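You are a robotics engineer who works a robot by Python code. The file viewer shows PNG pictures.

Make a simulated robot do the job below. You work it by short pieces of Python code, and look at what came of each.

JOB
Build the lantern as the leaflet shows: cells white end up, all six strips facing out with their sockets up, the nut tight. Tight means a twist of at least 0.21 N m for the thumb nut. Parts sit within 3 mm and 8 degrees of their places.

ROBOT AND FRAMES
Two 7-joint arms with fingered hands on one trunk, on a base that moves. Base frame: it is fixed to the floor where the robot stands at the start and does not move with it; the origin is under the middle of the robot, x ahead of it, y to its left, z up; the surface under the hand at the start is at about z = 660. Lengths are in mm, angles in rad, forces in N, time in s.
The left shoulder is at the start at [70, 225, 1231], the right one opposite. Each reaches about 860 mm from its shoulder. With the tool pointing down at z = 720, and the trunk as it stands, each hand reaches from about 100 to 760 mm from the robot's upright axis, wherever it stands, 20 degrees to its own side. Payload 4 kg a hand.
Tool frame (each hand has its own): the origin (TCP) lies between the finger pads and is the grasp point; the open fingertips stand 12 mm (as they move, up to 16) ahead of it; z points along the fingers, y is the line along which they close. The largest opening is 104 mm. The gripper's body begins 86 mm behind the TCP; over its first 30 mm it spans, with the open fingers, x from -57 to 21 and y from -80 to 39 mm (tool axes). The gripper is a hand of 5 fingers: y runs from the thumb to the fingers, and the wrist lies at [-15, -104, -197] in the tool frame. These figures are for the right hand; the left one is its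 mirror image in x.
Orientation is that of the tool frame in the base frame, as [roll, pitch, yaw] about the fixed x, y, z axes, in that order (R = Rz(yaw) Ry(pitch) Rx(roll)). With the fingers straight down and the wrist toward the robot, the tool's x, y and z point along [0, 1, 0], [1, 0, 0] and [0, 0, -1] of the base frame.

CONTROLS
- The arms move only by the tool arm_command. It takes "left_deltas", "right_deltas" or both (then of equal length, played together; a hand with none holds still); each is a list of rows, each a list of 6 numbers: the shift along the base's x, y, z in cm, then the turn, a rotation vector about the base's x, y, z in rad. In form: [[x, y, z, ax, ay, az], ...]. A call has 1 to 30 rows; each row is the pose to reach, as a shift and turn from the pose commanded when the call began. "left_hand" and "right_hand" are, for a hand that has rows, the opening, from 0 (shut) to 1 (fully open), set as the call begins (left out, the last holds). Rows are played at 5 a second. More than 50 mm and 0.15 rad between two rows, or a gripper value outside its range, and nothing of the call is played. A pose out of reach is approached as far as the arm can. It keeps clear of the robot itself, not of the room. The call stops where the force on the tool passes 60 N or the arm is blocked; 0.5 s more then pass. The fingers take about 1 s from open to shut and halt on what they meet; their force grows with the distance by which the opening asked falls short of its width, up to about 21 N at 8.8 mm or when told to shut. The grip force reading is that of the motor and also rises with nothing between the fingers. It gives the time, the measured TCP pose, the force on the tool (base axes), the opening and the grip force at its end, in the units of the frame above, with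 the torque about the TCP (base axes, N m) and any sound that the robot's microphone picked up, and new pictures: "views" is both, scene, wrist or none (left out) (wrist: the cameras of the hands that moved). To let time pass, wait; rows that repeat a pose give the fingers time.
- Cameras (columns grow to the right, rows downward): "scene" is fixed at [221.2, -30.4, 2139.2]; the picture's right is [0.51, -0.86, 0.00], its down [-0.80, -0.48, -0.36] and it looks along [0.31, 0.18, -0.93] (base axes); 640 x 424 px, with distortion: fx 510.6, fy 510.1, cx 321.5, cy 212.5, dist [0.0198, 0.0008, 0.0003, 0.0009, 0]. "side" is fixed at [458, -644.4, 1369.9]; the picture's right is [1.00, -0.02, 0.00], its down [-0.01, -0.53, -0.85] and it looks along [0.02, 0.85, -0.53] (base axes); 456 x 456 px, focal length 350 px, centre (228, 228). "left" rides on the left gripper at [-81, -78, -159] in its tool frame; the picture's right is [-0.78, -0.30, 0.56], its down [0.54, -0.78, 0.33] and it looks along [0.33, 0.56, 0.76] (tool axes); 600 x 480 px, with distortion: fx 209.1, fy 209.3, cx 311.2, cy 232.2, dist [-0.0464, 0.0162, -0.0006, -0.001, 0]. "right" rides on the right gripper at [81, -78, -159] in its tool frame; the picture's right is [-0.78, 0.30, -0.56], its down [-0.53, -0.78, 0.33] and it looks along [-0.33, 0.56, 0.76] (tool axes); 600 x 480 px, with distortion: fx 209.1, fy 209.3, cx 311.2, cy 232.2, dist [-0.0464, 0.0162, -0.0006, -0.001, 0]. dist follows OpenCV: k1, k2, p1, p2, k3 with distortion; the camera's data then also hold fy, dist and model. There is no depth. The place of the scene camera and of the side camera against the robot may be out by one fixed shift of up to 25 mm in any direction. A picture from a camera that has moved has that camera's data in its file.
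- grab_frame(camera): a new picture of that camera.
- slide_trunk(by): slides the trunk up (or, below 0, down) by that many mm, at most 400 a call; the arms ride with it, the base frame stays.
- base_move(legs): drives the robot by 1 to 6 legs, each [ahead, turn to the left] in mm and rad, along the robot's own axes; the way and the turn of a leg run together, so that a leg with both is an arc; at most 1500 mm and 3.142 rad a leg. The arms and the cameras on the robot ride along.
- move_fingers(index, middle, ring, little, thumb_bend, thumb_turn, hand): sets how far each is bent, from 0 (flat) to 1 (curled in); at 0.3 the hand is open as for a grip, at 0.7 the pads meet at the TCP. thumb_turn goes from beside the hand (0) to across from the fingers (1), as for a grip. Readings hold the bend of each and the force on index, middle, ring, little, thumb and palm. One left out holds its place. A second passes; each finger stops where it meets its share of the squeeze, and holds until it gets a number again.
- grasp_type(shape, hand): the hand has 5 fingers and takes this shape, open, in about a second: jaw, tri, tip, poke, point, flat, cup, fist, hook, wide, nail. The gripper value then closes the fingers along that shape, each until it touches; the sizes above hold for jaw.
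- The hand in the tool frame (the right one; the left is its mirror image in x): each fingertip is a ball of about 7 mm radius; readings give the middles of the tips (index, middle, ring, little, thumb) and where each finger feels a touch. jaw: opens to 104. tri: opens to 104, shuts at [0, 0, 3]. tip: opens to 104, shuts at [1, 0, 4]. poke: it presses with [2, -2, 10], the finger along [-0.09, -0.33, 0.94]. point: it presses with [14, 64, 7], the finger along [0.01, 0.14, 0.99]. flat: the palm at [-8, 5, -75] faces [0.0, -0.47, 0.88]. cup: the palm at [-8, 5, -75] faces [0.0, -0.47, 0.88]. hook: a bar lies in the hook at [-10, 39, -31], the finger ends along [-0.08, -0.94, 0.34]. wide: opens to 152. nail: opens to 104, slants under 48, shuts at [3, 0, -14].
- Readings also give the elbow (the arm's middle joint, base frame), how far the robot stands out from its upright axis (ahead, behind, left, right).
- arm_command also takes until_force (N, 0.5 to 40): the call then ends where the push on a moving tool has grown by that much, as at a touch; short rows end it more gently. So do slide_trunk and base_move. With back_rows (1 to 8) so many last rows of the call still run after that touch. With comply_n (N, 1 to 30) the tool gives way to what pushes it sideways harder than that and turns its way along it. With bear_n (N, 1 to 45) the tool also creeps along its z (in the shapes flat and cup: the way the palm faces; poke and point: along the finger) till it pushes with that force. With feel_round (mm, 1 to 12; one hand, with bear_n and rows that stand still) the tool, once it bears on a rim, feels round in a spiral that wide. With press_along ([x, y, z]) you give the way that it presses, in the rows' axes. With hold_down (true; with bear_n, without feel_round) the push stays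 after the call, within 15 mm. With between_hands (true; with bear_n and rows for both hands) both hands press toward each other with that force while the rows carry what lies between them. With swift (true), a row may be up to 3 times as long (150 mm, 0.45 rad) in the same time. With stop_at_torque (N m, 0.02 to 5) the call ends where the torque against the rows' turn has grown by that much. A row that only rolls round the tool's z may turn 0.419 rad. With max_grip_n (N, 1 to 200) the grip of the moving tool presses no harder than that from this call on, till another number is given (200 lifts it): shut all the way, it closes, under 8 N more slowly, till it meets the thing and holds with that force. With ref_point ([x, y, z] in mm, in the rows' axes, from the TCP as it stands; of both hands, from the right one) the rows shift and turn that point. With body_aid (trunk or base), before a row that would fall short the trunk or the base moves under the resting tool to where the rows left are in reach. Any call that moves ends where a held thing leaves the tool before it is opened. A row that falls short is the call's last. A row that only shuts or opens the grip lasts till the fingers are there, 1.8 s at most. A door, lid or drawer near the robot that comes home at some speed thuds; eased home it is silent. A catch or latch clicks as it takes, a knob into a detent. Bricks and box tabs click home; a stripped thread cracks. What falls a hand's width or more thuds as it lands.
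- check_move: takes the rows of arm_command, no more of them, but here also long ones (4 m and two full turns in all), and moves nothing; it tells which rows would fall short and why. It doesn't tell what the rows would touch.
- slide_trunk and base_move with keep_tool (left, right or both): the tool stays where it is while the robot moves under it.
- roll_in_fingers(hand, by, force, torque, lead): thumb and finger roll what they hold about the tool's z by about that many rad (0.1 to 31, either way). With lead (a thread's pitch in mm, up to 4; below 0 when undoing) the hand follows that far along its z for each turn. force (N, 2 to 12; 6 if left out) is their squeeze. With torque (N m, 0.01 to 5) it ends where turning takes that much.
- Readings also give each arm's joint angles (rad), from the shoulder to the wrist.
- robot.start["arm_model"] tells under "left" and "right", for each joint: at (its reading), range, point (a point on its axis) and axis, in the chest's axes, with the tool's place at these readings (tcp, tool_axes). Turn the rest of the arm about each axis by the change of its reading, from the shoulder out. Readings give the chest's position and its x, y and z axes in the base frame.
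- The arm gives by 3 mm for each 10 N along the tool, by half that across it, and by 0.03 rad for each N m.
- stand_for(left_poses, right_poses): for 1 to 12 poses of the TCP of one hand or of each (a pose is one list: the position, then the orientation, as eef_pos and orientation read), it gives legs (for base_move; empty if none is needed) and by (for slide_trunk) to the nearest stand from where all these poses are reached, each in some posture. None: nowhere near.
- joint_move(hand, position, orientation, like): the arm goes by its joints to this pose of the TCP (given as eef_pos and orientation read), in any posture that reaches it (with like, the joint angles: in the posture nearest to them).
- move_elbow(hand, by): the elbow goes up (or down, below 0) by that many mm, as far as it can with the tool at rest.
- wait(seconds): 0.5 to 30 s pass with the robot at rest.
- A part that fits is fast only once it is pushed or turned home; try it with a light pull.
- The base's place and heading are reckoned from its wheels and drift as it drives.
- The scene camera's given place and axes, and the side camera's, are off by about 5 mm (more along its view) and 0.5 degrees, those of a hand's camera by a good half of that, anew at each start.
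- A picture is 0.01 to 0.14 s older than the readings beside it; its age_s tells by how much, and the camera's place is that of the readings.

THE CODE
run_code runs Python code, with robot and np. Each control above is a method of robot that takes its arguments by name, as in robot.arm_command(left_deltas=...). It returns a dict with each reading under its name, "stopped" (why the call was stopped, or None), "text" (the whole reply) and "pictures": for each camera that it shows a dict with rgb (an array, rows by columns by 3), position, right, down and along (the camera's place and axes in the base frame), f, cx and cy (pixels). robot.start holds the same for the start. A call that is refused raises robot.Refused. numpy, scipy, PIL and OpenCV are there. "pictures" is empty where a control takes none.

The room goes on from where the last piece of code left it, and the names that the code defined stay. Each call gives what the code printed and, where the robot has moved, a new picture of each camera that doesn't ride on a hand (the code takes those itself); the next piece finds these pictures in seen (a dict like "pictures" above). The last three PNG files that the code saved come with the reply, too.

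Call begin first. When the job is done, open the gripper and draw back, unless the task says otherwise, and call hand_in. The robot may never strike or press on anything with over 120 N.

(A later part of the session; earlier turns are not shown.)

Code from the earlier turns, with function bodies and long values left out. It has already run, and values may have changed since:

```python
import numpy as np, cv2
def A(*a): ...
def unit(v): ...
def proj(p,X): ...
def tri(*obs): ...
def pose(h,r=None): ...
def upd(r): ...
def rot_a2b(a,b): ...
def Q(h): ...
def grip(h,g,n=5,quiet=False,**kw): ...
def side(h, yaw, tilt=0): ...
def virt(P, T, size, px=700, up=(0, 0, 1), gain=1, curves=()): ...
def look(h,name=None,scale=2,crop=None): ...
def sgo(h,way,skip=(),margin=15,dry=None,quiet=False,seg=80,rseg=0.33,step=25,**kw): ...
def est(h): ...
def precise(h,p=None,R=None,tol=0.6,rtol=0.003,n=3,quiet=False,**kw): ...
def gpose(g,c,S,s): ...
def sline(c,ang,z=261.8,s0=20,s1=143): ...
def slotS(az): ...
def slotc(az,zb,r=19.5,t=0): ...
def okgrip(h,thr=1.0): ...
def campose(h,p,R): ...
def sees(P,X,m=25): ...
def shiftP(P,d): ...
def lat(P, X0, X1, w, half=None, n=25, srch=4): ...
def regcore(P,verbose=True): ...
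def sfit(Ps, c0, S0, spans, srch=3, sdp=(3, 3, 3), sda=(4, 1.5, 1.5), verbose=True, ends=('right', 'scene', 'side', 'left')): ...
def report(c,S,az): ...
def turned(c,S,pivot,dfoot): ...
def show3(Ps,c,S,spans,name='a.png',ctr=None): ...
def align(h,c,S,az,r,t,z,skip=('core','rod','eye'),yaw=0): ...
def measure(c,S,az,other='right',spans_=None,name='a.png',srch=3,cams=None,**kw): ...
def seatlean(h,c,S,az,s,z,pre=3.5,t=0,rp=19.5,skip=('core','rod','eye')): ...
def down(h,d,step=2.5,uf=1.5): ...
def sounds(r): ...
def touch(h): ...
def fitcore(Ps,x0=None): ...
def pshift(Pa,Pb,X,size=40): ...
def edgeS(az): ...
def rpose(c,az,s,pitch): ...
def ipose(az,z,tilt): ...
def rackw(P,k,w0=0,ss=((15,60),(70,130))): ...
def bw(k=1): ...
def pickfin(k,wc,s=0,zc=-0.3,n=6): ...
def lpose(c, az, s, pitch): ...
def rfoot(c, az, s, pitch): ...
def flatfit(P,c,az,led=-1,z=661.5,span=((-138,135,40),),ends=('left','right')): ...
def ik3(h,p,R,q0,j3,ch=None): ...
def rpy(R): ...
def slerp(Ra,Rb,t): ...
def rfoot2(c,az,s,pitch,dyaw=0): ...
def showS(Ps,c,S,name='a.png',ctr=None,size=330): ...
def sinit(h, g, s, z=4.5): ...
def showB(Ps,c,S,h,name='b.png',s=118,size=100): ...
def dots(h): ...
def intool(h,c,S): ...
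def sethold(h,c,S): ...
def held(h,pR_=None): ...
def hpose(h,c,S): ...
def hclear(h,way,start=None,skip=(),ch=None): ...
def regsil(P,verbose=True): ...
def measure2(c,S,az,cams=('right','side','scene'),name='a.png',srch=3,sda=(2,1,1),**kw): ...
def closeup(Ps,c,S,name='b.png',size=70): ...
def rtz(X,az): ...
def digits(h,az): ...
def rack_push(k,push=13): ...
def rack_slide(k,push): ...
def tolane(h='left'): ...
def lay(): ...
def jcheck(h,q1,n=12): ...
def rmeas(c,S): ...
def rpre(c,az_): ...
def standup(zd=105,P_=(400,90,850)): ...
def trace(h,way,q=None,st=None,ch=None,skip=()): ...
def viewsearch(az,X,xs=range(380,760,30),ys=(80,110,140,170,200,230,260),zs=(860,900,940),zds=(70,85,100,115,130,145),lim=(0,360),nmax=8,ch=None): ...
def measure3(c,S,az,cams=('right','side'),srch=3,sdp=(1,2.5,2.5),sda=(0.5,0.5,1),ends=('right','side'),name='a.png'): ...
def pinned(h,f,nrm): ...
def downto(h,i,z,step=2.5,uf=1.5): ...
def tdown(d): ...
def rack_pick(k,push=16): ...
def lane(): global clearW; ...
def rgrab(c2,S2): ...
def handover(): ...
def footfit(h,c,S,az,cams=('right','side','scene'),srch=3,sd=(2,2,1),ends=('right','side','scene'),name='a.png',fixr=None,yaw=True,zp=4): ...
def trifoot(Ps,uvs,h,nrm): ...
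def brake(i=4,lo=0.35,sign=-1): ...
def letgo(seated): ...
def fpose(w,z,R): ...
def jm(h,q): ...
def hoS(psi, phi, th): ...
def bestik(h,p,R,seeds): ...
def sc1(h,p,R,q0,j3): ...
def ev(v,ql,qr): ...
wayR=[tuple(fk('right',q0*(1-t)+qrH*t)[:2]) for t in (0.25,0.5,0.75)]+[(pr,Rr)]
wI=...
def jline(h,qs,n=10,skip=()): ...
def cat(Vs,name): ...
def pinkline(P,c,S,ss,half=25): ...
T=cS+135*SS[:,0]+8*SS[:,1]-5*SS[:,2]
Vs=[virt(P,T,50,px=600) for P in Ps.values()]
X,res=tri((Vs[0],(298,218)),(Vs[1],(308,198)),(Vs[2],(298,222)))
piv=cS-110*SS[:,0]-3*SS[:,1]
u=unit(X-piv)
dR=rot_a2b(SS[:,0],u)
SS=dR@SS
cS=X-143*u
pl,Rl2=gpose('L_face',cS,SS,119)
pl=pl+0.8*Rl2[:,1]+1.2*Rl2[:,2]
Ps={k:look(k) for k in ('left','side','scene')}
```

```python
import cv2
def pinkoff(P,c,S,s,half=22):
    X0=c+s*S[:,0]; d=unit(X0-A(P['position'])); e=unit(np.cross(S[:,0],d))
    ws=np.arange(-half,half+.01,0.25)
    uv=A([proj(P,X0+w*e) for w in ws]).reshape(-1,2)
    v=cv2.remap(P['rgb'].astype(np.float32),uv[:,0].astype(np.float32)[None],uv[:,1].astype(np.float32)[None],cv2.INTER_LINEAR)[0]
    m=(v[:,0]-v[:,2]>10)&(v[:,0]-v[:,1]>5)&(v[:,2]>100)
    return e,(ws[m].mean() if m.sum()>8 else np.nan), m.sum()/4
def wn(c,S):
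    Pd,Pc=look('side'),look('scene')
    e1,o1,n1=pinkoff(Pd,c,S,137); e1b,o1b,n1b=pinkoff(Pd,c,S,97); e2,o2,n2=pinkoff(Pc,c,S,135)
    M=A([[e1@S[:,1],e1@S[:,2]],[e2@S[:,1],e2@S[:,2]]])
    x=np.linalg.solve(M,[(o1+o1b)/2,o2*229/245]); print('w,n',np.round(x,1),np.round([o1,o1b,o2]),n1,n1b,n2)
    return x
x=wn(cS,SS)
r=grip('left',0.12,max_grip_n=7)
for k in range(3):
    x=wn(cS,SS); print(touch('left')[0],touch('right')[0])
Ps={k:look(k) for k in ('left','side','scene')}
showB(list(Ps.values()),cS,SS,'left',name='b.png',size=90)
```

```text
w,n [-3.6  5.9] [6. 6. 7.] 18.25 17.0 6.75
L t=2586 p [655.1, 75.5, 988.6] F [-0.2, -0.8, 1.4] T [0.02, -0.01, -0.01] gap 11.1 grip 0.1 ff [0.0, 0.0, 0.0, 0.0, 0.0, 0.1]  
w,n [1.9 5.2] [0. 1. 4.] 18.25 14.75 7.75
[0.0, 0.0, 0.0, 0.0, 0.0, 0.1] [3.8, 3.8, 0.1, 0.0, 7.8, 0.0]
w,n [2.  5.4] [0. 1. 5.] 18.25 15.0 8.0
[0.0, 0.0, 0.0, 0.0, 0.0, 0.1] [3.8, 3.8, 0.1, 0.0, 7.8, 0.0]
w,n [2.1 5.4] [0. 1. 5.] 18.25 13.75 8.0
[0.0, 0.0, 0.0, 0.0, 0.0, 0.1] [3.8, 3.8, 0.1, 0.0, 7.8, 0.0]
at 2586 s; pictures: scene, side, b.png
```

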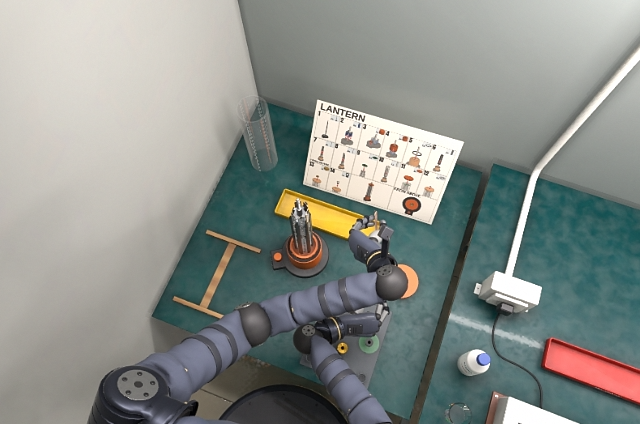

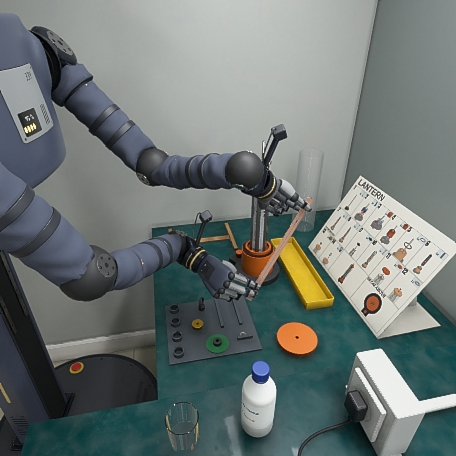

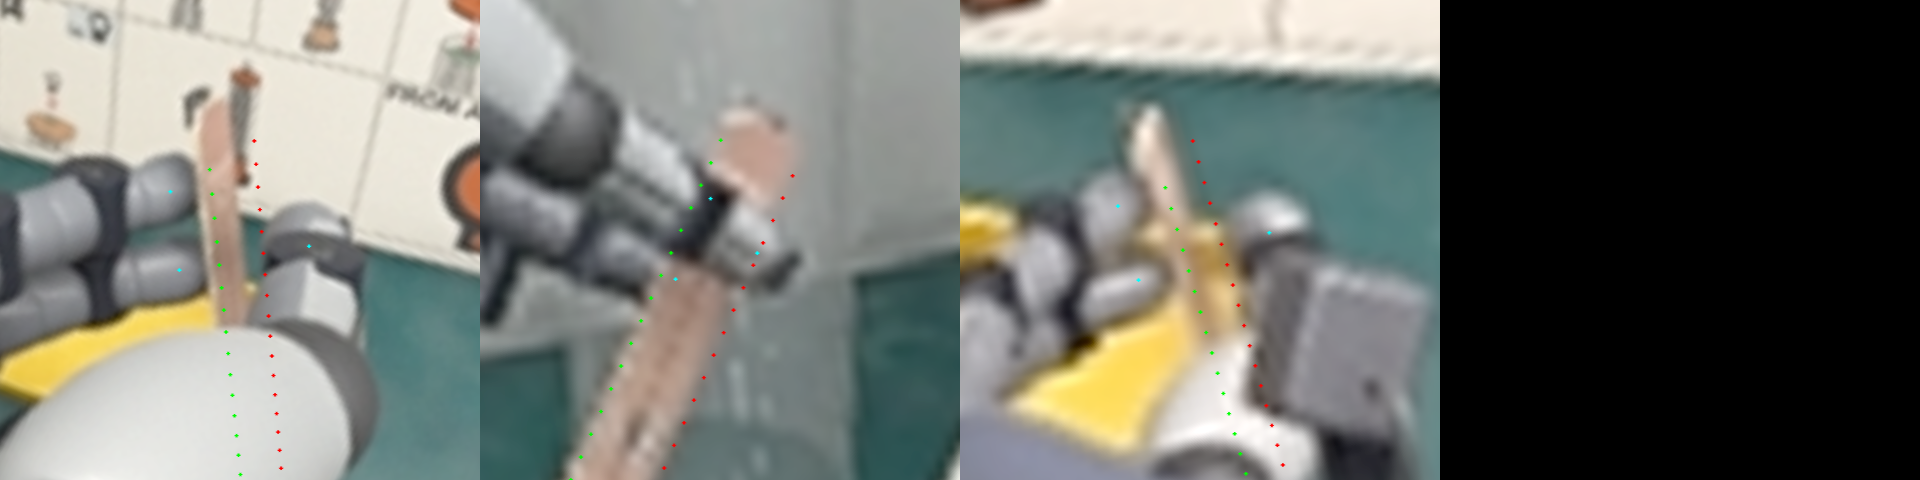

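```python
x=wn(cS,SS)
if abs(x[0]-1.5)<3:
    r=grip('left',0.0,max_grip_n=7)
    r=robot.wait(seconds=0.6); upd(r)
    print(touch('left')); print(touch('right'))
    x=wn(cS,SS)
Ps={k:look(k) for k in ('left','side','scene')}
showB(list(Ps.values()),cS,SS,'left',name='b.png',size=90)
```

```text
w,n [1.9 5.2] [0. 1. 4.] 18.25 15.5 7.75
L t=2587 p [655.1, 75.5, 988.6] F [-0.4, -0.8, 0.1] T [0.01, -0.03, 0.04] gap 0.1 grip 6.9 ff [4.2, 2.7, 0.1, 0.1, 6.9, 0.0]  
[[4.3, 2.7, 0.0, 0.0, 7.2, 0.0], [[-8.5, 5.8, 4.9], [9.6, 6.2, 2.2], [25.2, -6.4, -65.0], [36.8, -5.8, -70.3], [-0.1, -7.7, 2.5]], [[-8.8, 1.3, 5.2], [8.7, 1.5, 4.0], None, None, [-0.4, -0.8, 3.1]]]
[[4.1, 3.7, 0.0, 0.0, 8.0, 0.0], [[8.4, 3.4, 4.1], [-7.9, 4.6, 3.7], [-25.2, -3.4, -65.3], [-36.1, -5.5, -70.2], [0.9, -7.4, 3.7]], [[8.2, -0.7, 3.9], [-8.6, 1.0, 3.6], None, None, [1.5, -2.5, 2.9]]]
w,n [3.4 2.2] [-2. -2.  1.] 18.25 13.75 8.0
at 2588 s; pictures: scene, side, b.png
```

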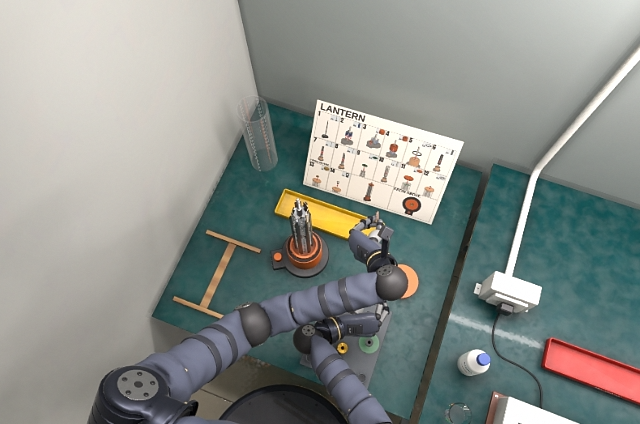

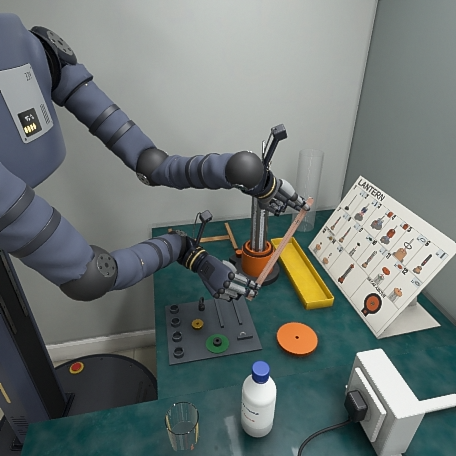

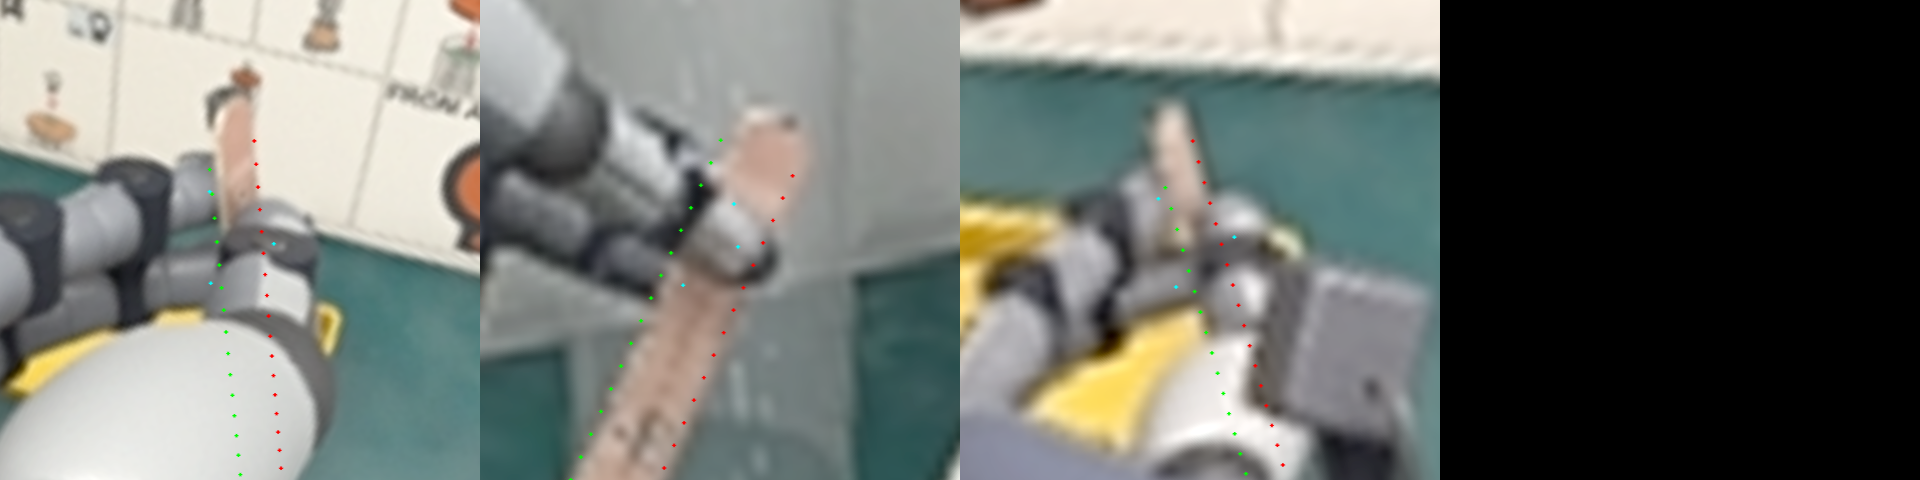

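```python
piv=cS-110*SS[:,0]; top=cS+119*SS[:,0]+3.0*SS[:,1]+1.2*SS[:,2]
dR=rot_a2b(SS[:,0],unit(top-piv)); SS=dR@SS; cS=top-119*SS[:,0]
handover()
print(touch('left'))
sethold('left',cS,SS)
Ps={k:look(k) for k in ('left','right','side','scene')}
showS(list(Ps.values()),cS,SS,name='a.png')
```

```text
L t=2592 p [655.1, 75.5, 988.6] F [0.1, 0.9, 0.0] T [-0.02, -0.02, 0.03] gap 0.1 grip 7.1 ff [3.9, 2.1, 0.0, 0.0, 5.9, 0.1]  
[[3.9, 2.1, 0.0, 0.0, 5.9, 0.1], [[-8.4, 5.0, 4.2], [8.9, 4.8, 2.3], [25.3, -5.2, -65.2], [38.1, -6.4, -70.3], [0.7, -8.1, 3.0]], [[-9.5, 0.6, 3.8], [9.4, 0.3, 4.5], None, None, [0.2, -2.0, 2.1]]]
[4.0, 3.7, 0.1, 0.0, 7.8, 0.0]
[3.6, 2.2, 0.1, 0.0, 5.9, 0.0] []
Traceback (most recent call last):
  File "code458", line 3, in <module>
    handover()
    ~~~~~~~~^^
  File "code397", line 11, in handover
    sgo('right',[(pe-Re[:,2]*60+A(0,0,10),Re)],step=15,quiet=True)
    ~~~^^^^^^^^^^^^^^^^^^^^^^^^^^^^^^^^^^^^^^^^^^^^^^^^^^^^^^^^^^^
  File "code71", line 29, in sgo
    if res[3][0]<margin or res[4]>0.01: raise RuntimeError('DRY %s e=%.3f'%(res[3],res[4]))
                                        ^^^^^^^^^^^^^^^^^^^^^^^^^^^^^^^^^^^^^^^^^^^^^^^^^^^
RuntimeError: DRY (8.8, 'arm') e=0.000
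at 2596 s; pictures: scene, side, b.png
```

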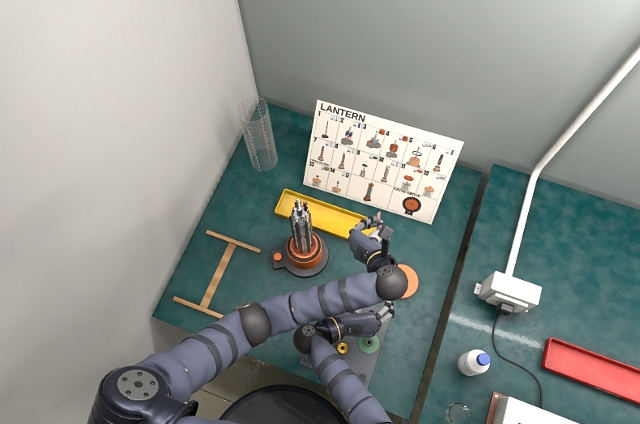

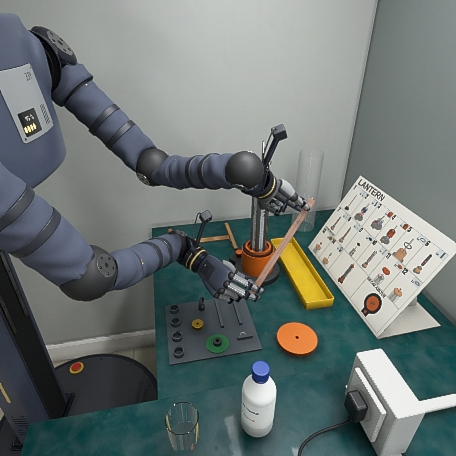

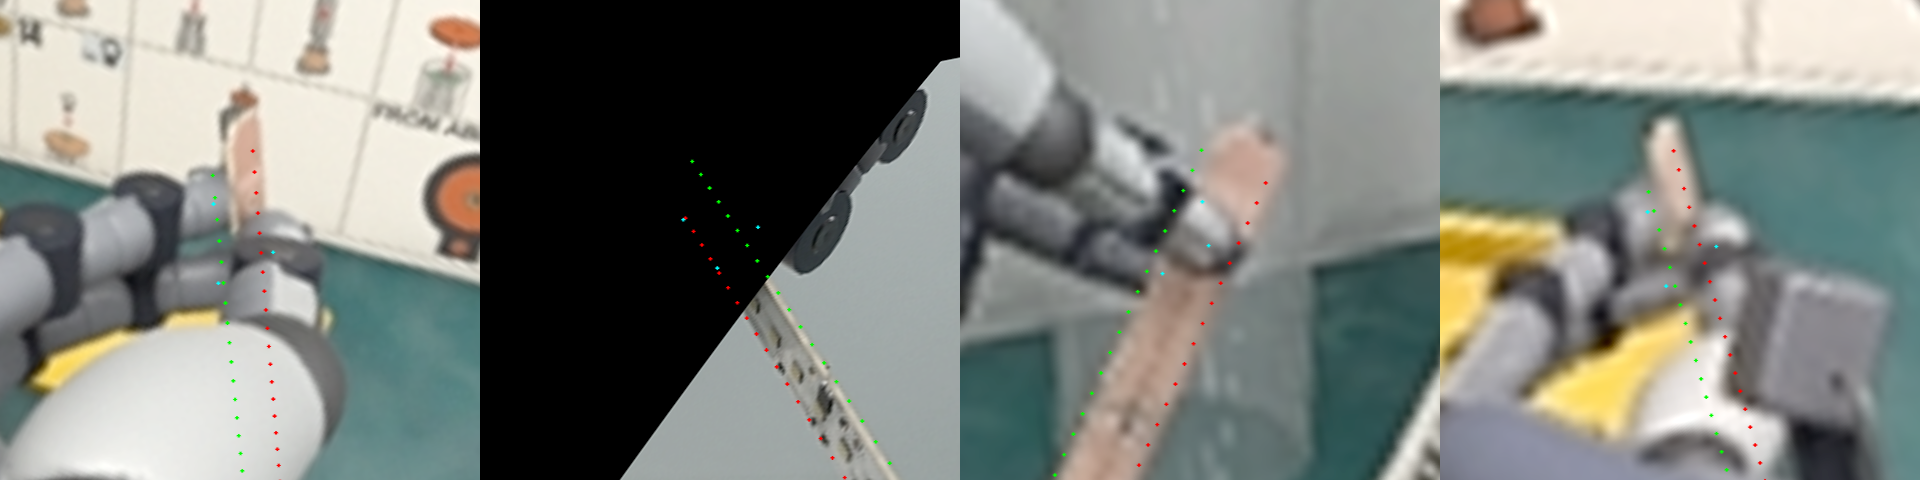

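```python
pe,Re=est('right')
for d in (A([-30,0,10.]),A([-35,-5,0.]),A([-45,-10,0.])):
    o=sgo('right',[(pe+d,Re)],dry=(Q('right'),pose('right'),None)); print(o[3:])
print(touch('right'), touch('left')[0])
```

```text
dry [506. -12. 824.] (44.3, 'arm') 0 elbow moves [] [ 0.47 -0.03 -1.44  1.15  2.42  1.8  -0.21] elbow [ 221. -195.  995.] arm/body 141 50
((44.3, 'arm'), 0)
dry [501. -17. 814.] (53.9, 'arm') 0 elbow moves [] [ 0.45 -0.03 -1.44  1.13  2.41  1.79 -0.19] elbow [ 216. -197.  992.] arm/body 135 48
((53.9, 'arm'), 0)
dry [491. -22. 814.] (53.7, 'arm') 0 elbow moves [-7] [ 0.37 -0.02 -1.34  1.18  2.28  1.76 -0.25] elbow [ 192. -201.  981.] arm/body 136 35
((53.7, 'arm'), 0)
[[0.0, 0.1, 0.0, 0.0, 0.1, 0.0], [[9.7, 24.7, 3.9], [-9.8, 25.6, 4.1], [-24.8, -6.5, -54.7], [-36.0, -8.3, -61.2], [0.1, -26.0, 3.0]], [[8.2, -1.3, 3.7], [-9.5, 0.1, 3.7], None, None, [0.9, -3.2, 2.7]]] [3.0, 2.8, 0.0, 0.0, 5.8, 0.1]
at 2596 s; pictures: none, as the robot has not moved
```

```python
r=sgo('right',[(pe+A([-40,-5,2.]),Re)],step=10)
print(touch('left'))
sethold('left',cS,SS)
Ps={k:look(k) for k in ('left','right','side','scene')}
showS(list(Ps.values()),cS,SS,name='a.png')
print(wI)
```

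```text
R t=2598 p [496.4, -17.3, 814.7] F [0.0, 0.7, 0.6] T [0.0, -0.02, 0.0] gap 33.9 grip 0.1 ff [0.0, 0.0, 0.0, 0.0, 0.1, 0.1]  
  q [ 0.398 -0.024 -1.372  1.159  2.325  1.772 -0.232] elbow [199.5, -199.2, 984.8] out [673.0, 270.0, 308.0, 308.0] chest z 1287.2 clear (np.float64(100.9668991086578), 'mat')
[[2.9, 2.8, 0.1, 0.1, 5.6, 0.1], [[-9.4, 4.8, 4.7], [10.3, 5.5, 3.6], [25.4, -4.1, -66.5], [38.1, -6.4, -70.3], [-0.3, -7.6, 2.6]], [[-8.8, -0.7, 3.4], [10.1, 0.2, 3.2], None, None, [-0.2, -1.7, 2.4]]]
[(array([ 636.516,   90.335, 1169.   ]), array([[-0.   ,  0.096,  0.995],
       [ 0.   ,  0.995, -0.096],
       [-1.   , -0.   ,  0.   ]])), (array([ 666.516,  170.335, 1309.   ]), array([[-0.   ,  0.096,  0.995],
       [ 0.   ,  0.995, -0.096],
       [-1.   , -0.   ,  0.   ]])), (array([ 656.511,  289.725, 1309.   ]), array([[-0.   , -0.078,  0.997],
       [ 0.   ,  0.997,  0.078],
       [-1.   , -0.   ,  0.   ]])), (array([ 556.979,  285.439, 1310.7  ]), array([[-0.   , -0.153,  0.988],
       [ 0.   ,  0.988,  0.153],
       [-1.   , -0.   ,  0.   ]]))]
at 2598 s; pictures: scene, side, a.png
```

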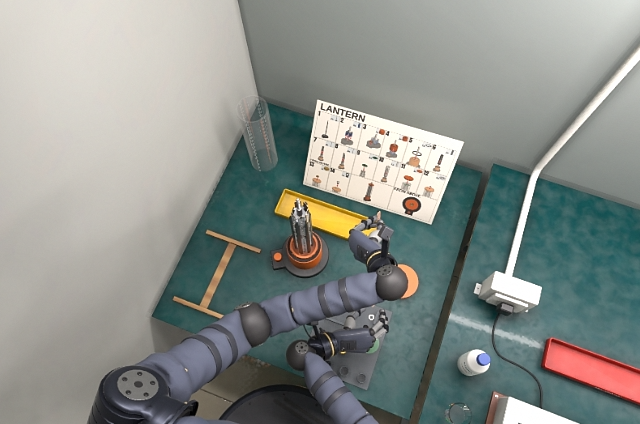

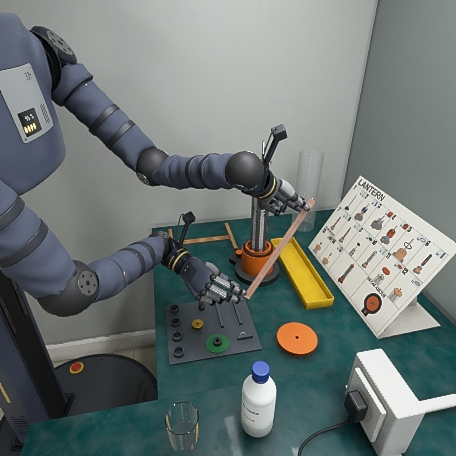

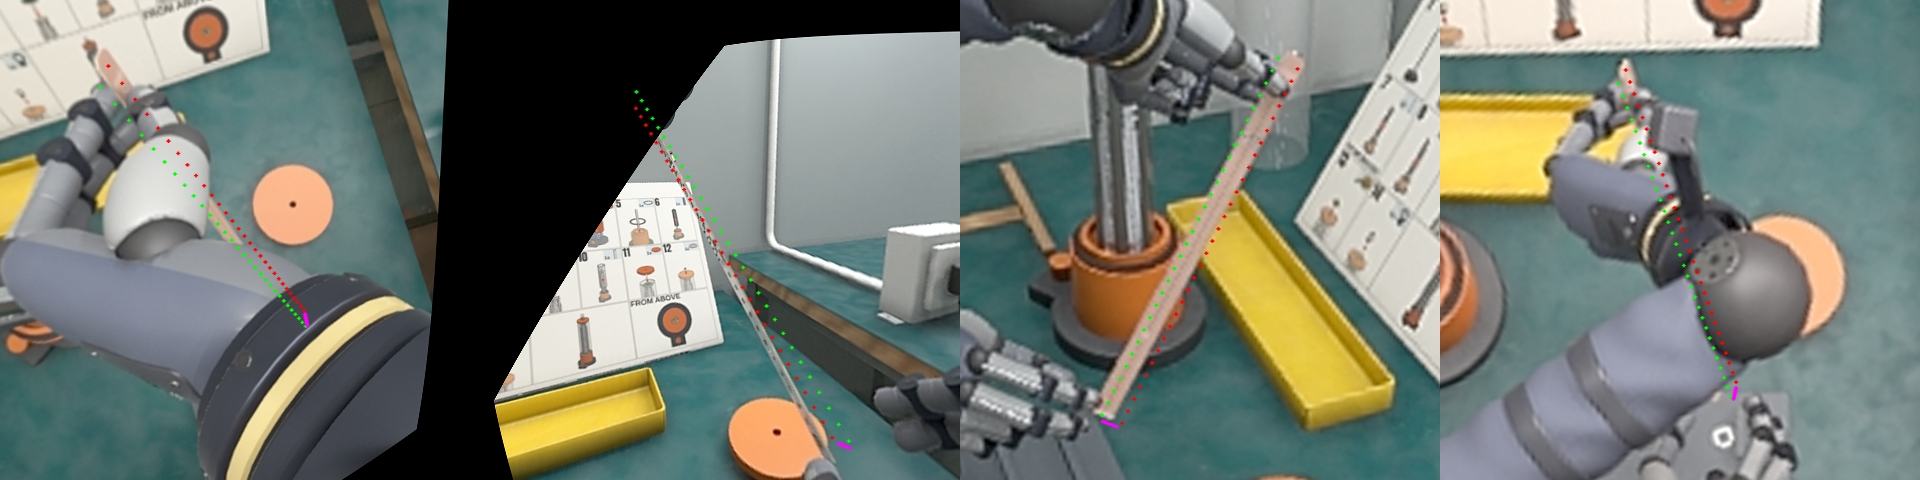

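```python
pe,Re=est('left')
w0=(pe+A([25,0,15.]),Re)
w1=hpose('left',A([640,90,1050.]),slotS(90))
print(hclear('left',[w0,w1]))
o=sgo('left',[w0,w1],dry=(Q('left'),pose('left'),None)); print(o[3:])
r=sgo('left',[w0],step=12)
r=sgo('left',[w1],step=15)
print(touch('left'))
```

```text
(103.4, 'mat')
dry [ 635.   90. 1167.] (50.6, 'arm') 0 elbow moves [-15] [ 0.59 -0.   -0.8   1.66 -1.13 -1.58  2.66] elbow [ 265.  208. 1021.] arm/body 154 95
((50.6, 'arm'), 0)
L t=2599 p [678.1, 76.0, 1001.2] F [-0.3, -0.6, 0.3] T [0.02, -0.01, 0.01] gap 0.1 grip 7.1 ff [2.8, 2.7, 0.0, 0.1, 5.3, 0.0]  
  q [ 0.738 -0.126 -0.691  1.234 -0.51  -1.738  2.773] elbow [300.9, 170.1, 1059.2] out [698.0, 270.0, 308.0, 308.0] chest z 1288.0 clear (np.float64(95.82732600076827), 'tops')
L t=2604 p [634.6, 90.5, 1165.7] F [-0.4, -0.1, -0.9] T [0.02, -0.03, 0.02] gap 0.1 grip 7.4 ff [3.2, 2.6, 0.0, 0.0, 5.6, 0.0]  
  q [ 0.682  0.075 -0.934  1.662 -1.014 -1.705  2.733] elbow [288.1, 235.1, 1039.2] out [648.0, 270.0, 308.0, 308.0] chest z 1288.0 clear (np.float64(104.89083580687519), 'rod')
[[3.2, 2.6, 0.0, 0.0, 5.6, 0.0], [[-8.5, 4.0, 4.1], [10.3, 5.5, 3.6], [25.4, -4.1, -66.5], [38.1, -6.4, -70.3], [-0.2, -7.6, 3.7]], [[-9.0, -1.5, 3.7], [11.0, -0.6, 3.2], None, None, [0.4, -1.7, 3.3]]]
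at 2604 s; pictures: scene, side
```

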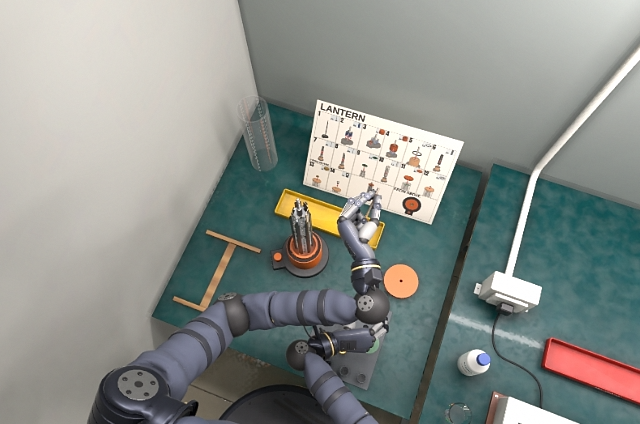

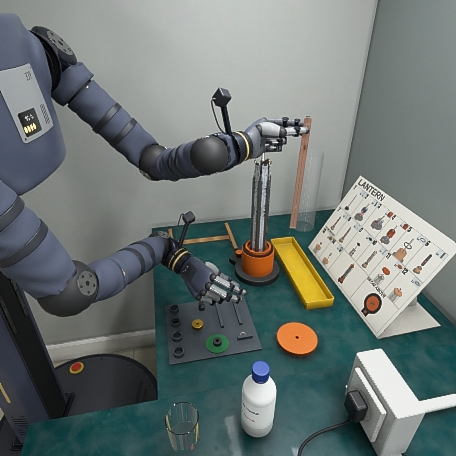

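```python
c,S=held('left')
Ps={k:look(k) for k in ('left','right','side','scene')}
showS(list(Ps.values()),c,S,name='a.png')
print(c,np.round(S,3))
```

```text
[ 638.924   90.554 1048.446] [[-0.002  1.    -0.004]
 [ 0.     0.004  1.   ]
 [ 1.     0.002 -0.   ]]
at 2604 s; pictures: a.png
```

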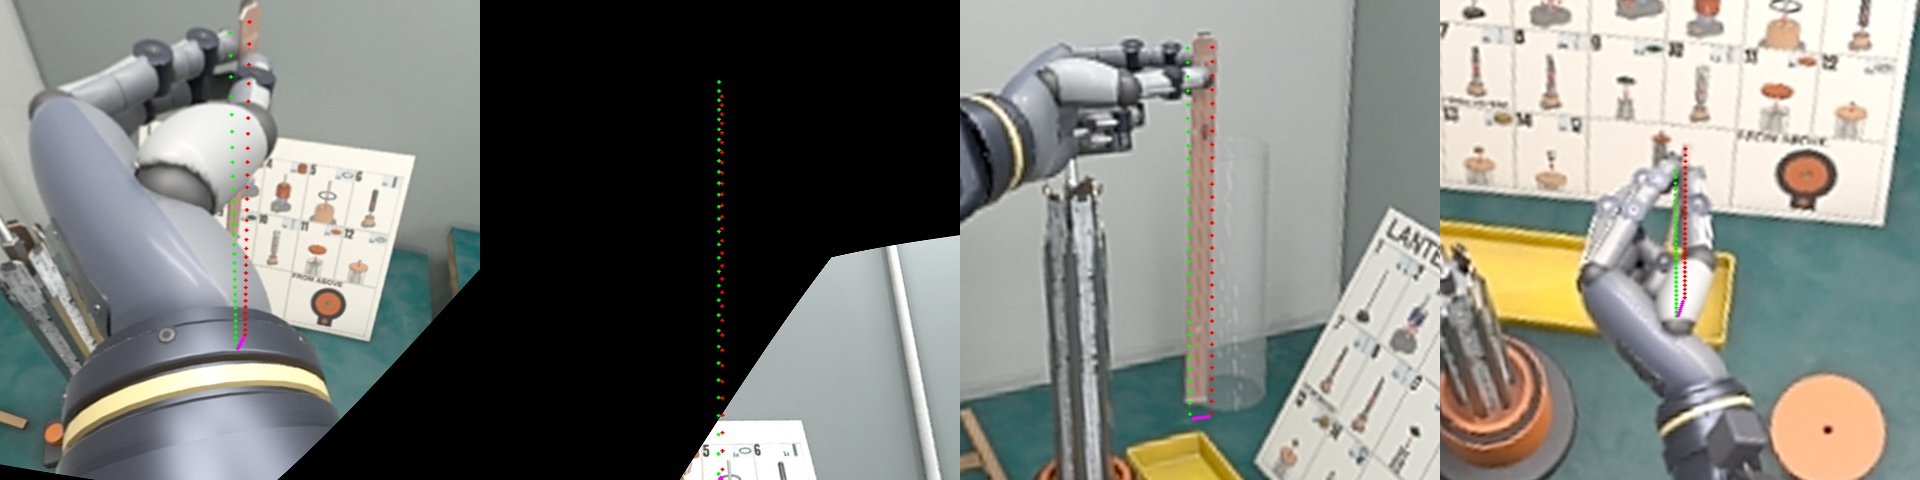

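```python
c1,S1=sinit('left','L_face',119)
print(c1,np.round(S1,3))
showS([Ps['left'],Ps['side'],Ps['scene']],c1,S1,name='a.png')
sethold('left',c1,S1)
wI=[hpose('left',A([670,170,1190.]),slotS(90)),hpose('left',A([660,290,1190.]),slotS(100)),hpose('left',slotc(104.3,1050,r=50),slotS(104.3))]
print(hclear('left',wI))
o=sgo('left',wI,dry=(Q('left'),pose('left'),None)); print(o[3:])
```

```text
[ 640.252  100.638 1047.192] [[-0.014  1.    -0.01 ]
 [-0.084  0.009  0.996]
 [ 0.996  0.015  0.084]]
(18.3, 'tops')
dry [ 555.  289. 1311.] (82.2, 'arm') 0 elbow moves [-27] [ 0.66  0.15 -0.41  2.18 -1.01 -1.76  2.14] elbow [ 287.  268. 1042.] arm/body 170 146
((82.2, 'arm'), 0)
at 2604 s; pictures: a.png
```

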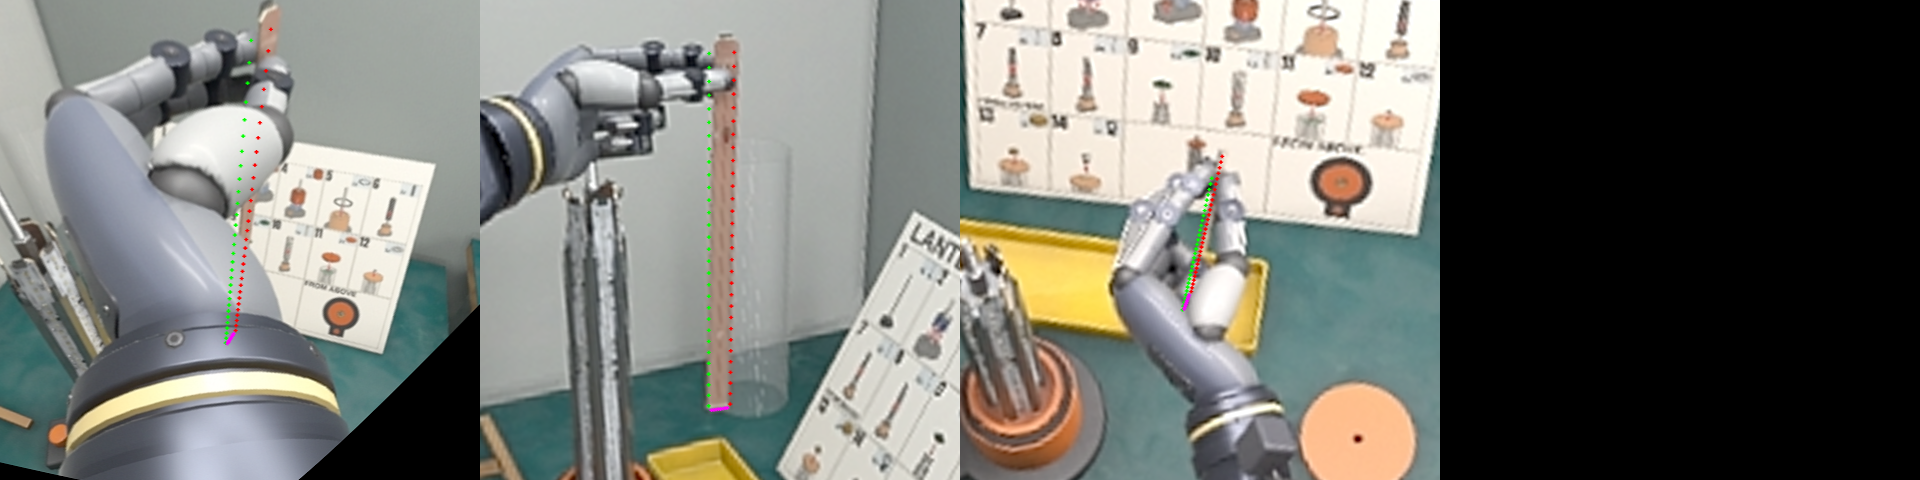

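```python
wI=[hpose('left',A([670,170,1200.]),slotS(90)),hpose('left',A([655,300,1200.]),slotS(100)),hpose('left',slotc(104.3,1060,r=55),slotS(104.3))]
print(hclear('left',wI))
for w in wI:
    r=sgo('left',[w],step=20)
print(touch('left'))
```

```text
(27.8, 'tops')
L t=2608 p [665.7, 170.0, 1316.7] F [-0.2, 0.6, 0.3] T [0.01, 0.06, 0.01] gap 0.1 grip 7.0 ff [3.2, 2.5, 0.1, 0.0, 5.8, 0.0]  
  q [ 0.927  0.134 -0.661  1.796 -0.747 -1.7    2.431] elbow [341.4, 256.1, 1106.8] out [680.0, 270.0, 324.0, 308.0] chest z 1289.7 clear (np.float64(144.60685214112524), 'tops')
L t=2610 p [650.6, 300.2, 1318.8] F [0.6, -0.1, -0.9] T [0.0, 0.01, 0.01] gap 0.1 grip 6.0 ff [3.1, 2.5, 0.0, 0.1, 5.8, 0.0]  
  q [ 0.86   0.332 -0.501  1.88  -0.707 -1.695  2.402] elbow [320.5, 321.1, 1096.3] out [667.0, 270.0, 396.0, 308.0] chest z 1288.4 clear (np.float64(148.3688982492356), 'rod')
L t=2614 p [553.1, 295.8, 1319.7] F [-0.2, 0.4, -1.5] T [-0.04, 0.0, 0.0] gap 0.1 grip 6.5 ff [3.2, 2.5, 0.0, 0.1, 5.7, 0.1]  
  q [ 0.667  0.115 -0.365  2.19  -1.021 -1.728  2.086] elbow [288.2, 255.3, 1041.5] out [570.0, 270.0, 333.0, 308.0] chest z 1288.0 clear (np.float64(167.630620461609), 'column')
[[3.2, 2.5, 0.0, 0.1, 5.7, 0.1], [[-7.9, 4.1, 3.6], [9.5, 6.3, 3.7], [25.4, -4.1, -66.5], [38.1, -6.4, -70.3], [1.9, -8.1, 3.5]], [[-7.8, -1.3, 4.2], [10.1, -0.5, 2.4], None, None, [0.5, -2.7, 3.4]]]
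at 2614 s; pictures: scene, side
```

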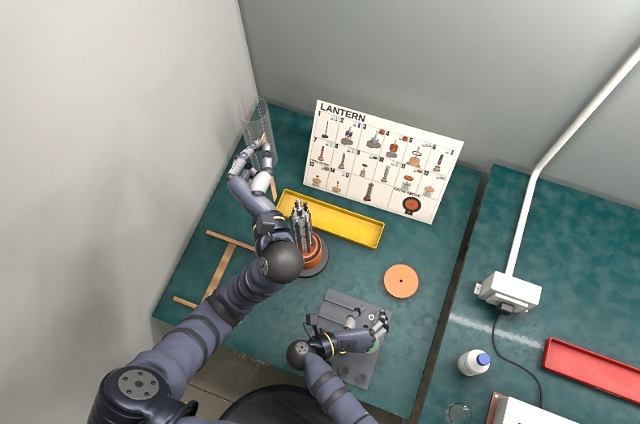

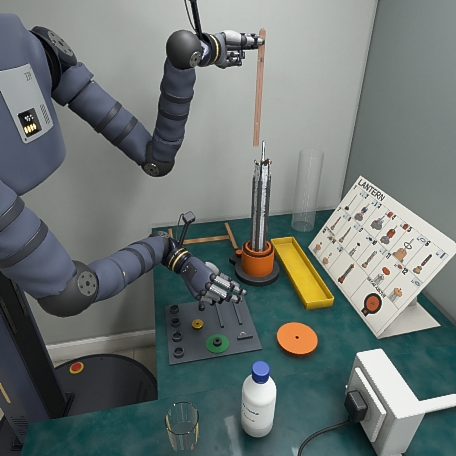

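```python
r=grip('right',0.3)
wV=[(A([540,-10,900.]),wayR[2][1]),(A([530,30,950.]),wayR[1][1]),(A([580,70,970.]),side('right',85,0)),(A([655,160,1000.]),side('right',85,0))]
trace('right',wV)
o=sgo('right',wV,dry=(Q('right'),pose('right'),None)); print(o[3:])
```

```text
R t=2615 p [495.3, -16.9, 814.4] F [0.2, 0.4, 0.3] T [-0.03, -0.04, -0.01] gap 30.4 grip 0.0 ff [0.0, 0.1, 0.1, 0.0, 0.0, 0.0]  
[507. -15. 837.] zd 7 [ 0.42  0.04 -1.43  1.22  2.23  1.71 -0.12] 0.000 [138.  56.]
[518. -14. 858.] zd 14 [ 0.44  0.1  -1.48  1.24  2.14  1.65  0.01] 0.000 [131.  71.]
[529. -12. 879.] zd 20 [ 0.48  0.14 -1.53  1.23  2.03  1.6   0.16] 0.000 [119.  85.]
[540. -10. 900.] zd 26 [ 0.52  0.17 -1.57  1.18  1.92  1.56  0.33] 0.000 [107.  99.]
[538.   0. 912.] zd 35 [ 0.55  0.21 -1.62  1.2   1.85  1.5   0.45] 0.000 [105. 112.]
[535.  10. 925.] zd 43 [ 0.6   0.24 -1.68  1.2   1.77  1.45  0.58] 0.000 [103. 125.]
[532.  20. 938.] zd 52 [ 0.64  0.26 -1.73  1.18  1.68  1.41  0.73] 0.000 [100. 137.]
[530.  30. 950.] zd 61 [ 0.69  0.25 -1.78  1.13  1.59  1.39  0.89] 0.000 [ 98. 148.]
[542.  40. 955.] zd 67 [ 0.77  0.33 -1.8   1.24  1.63  1.21  0.9 ] 0.000 [106. 170.]
[555.  50. 960.] zd 72 [ 0.86  0.38 -1.83  1.32  1.68  1.03  0.93] 0.000 [102. 191.]
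[568.  60. 965.] zd 78 [ 0.96  0.41 -1.86  1.36  1.71  0.84  1.  ] 0.000 [ 95. 214.]
[580.  70. 970.] zd 85 [ 1.07  0.42 -1.9   1.36  1.69  0.65  1.14] 0.001 [ 93. 233.]
[605. 100. 980.] zd 85 [ 1.09  0.32 -1.89  1.25  1.7   0.61  1.17] 0.000 [112. 222.]
[630. 130. 990.] zd 85 [ 1.11  0.21 -1.88  1.11  1.69  0.57  1.23] 0.000 [131. 211.]
[ 655.  160. 1000.] zd 85 [ 1.14  0.09 -1.88  0.94  1.65  0.54  1.34] 0.000 [155. 199.]
dry [ 655.  160. 1000.] (61.0, 'core') 0.0 elbow moves [] [ 1.14  0.09 -1.89  0.94  1.66  0.54  1.35] elbow [ 367. -236. 1144.] arm/body 155 199
((61.0, 'core'), 0.0002)
at 2615 s; pictures: scene, side
```

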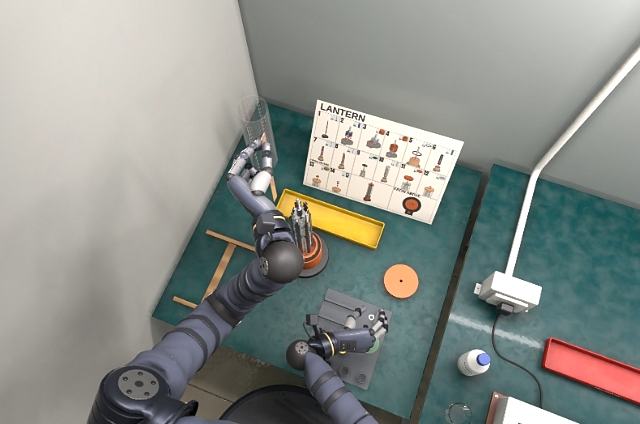

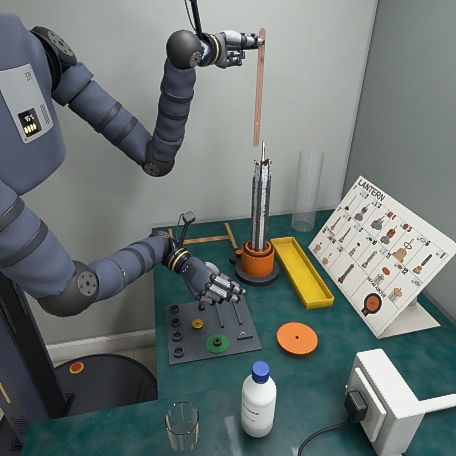

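```python
wV[-1]=(A([655,160,985.]),side('right',85,0))
for w in wV:
    r=sgo('right',[w],quiet=True)
print(np.round(Q('right'),2))
c1,S1=sinit('left','L_face',119)
Ps={k:look(k) for k in ('left','right','side','scene')}
showS(list(Ps.values()),c1,S1,name='a.png')
closeup([Ps['right'],Ps['side'],Ps['scene']],c1,S1,name='b.png',size=150)
print(rtz(c1-141*S1[:,0],104.3))
```

```text
[ 1.1   0.07 -1.88  0.88  1.59  0.56  1.4 ]
(68.4, -0.1, 1058.6)
at 2625 s; pictures: scene, side, a.png, b.png
```

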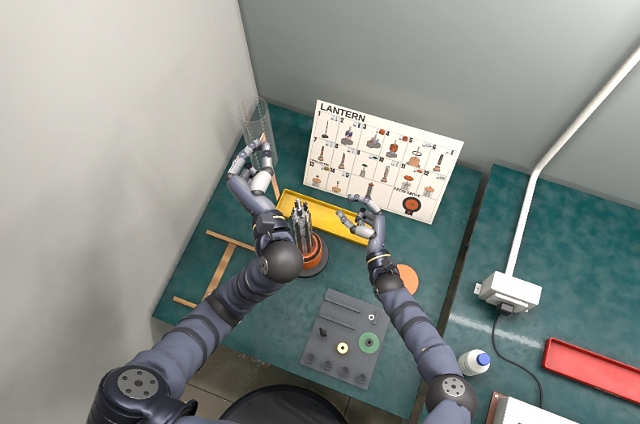

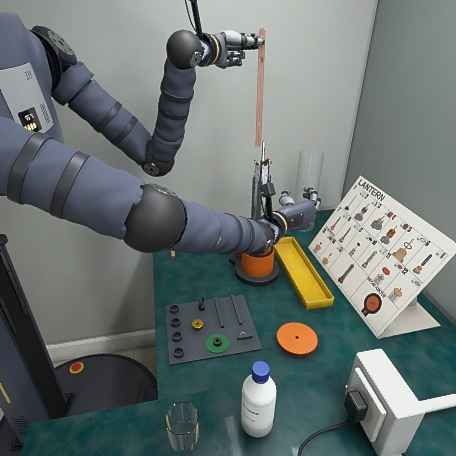

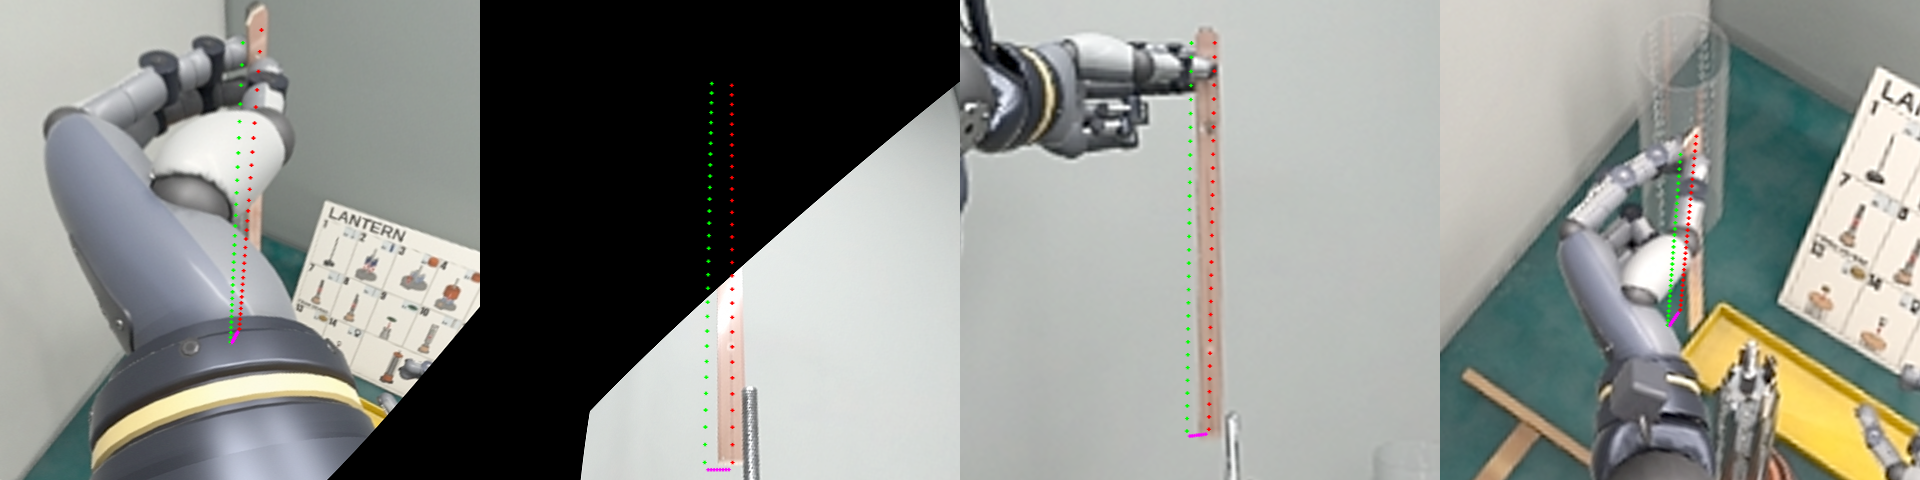

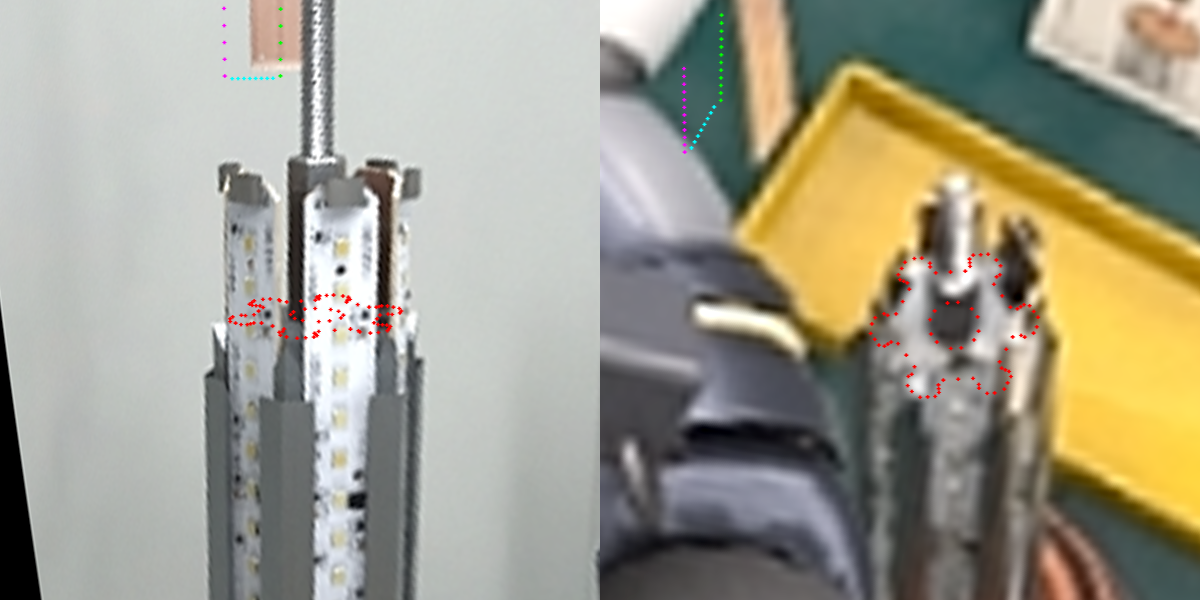

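```python
def footviews(f,size=60,cams=('right','side','scene'),name='a.png',curves=None):
    global Ps,Vs
    Ps={k:look(k) for k in cams}
    Vs=[virt(P,f,size,px=600,curves=(curves(P) if curves else ())) for P in Ps.values()]
    cat(Vs,name)
f0=c1-141*S1[:,0]+A([10,-8,3.])
footviews(f0)
```

```text
at 2625 s; pictures: a.png
```

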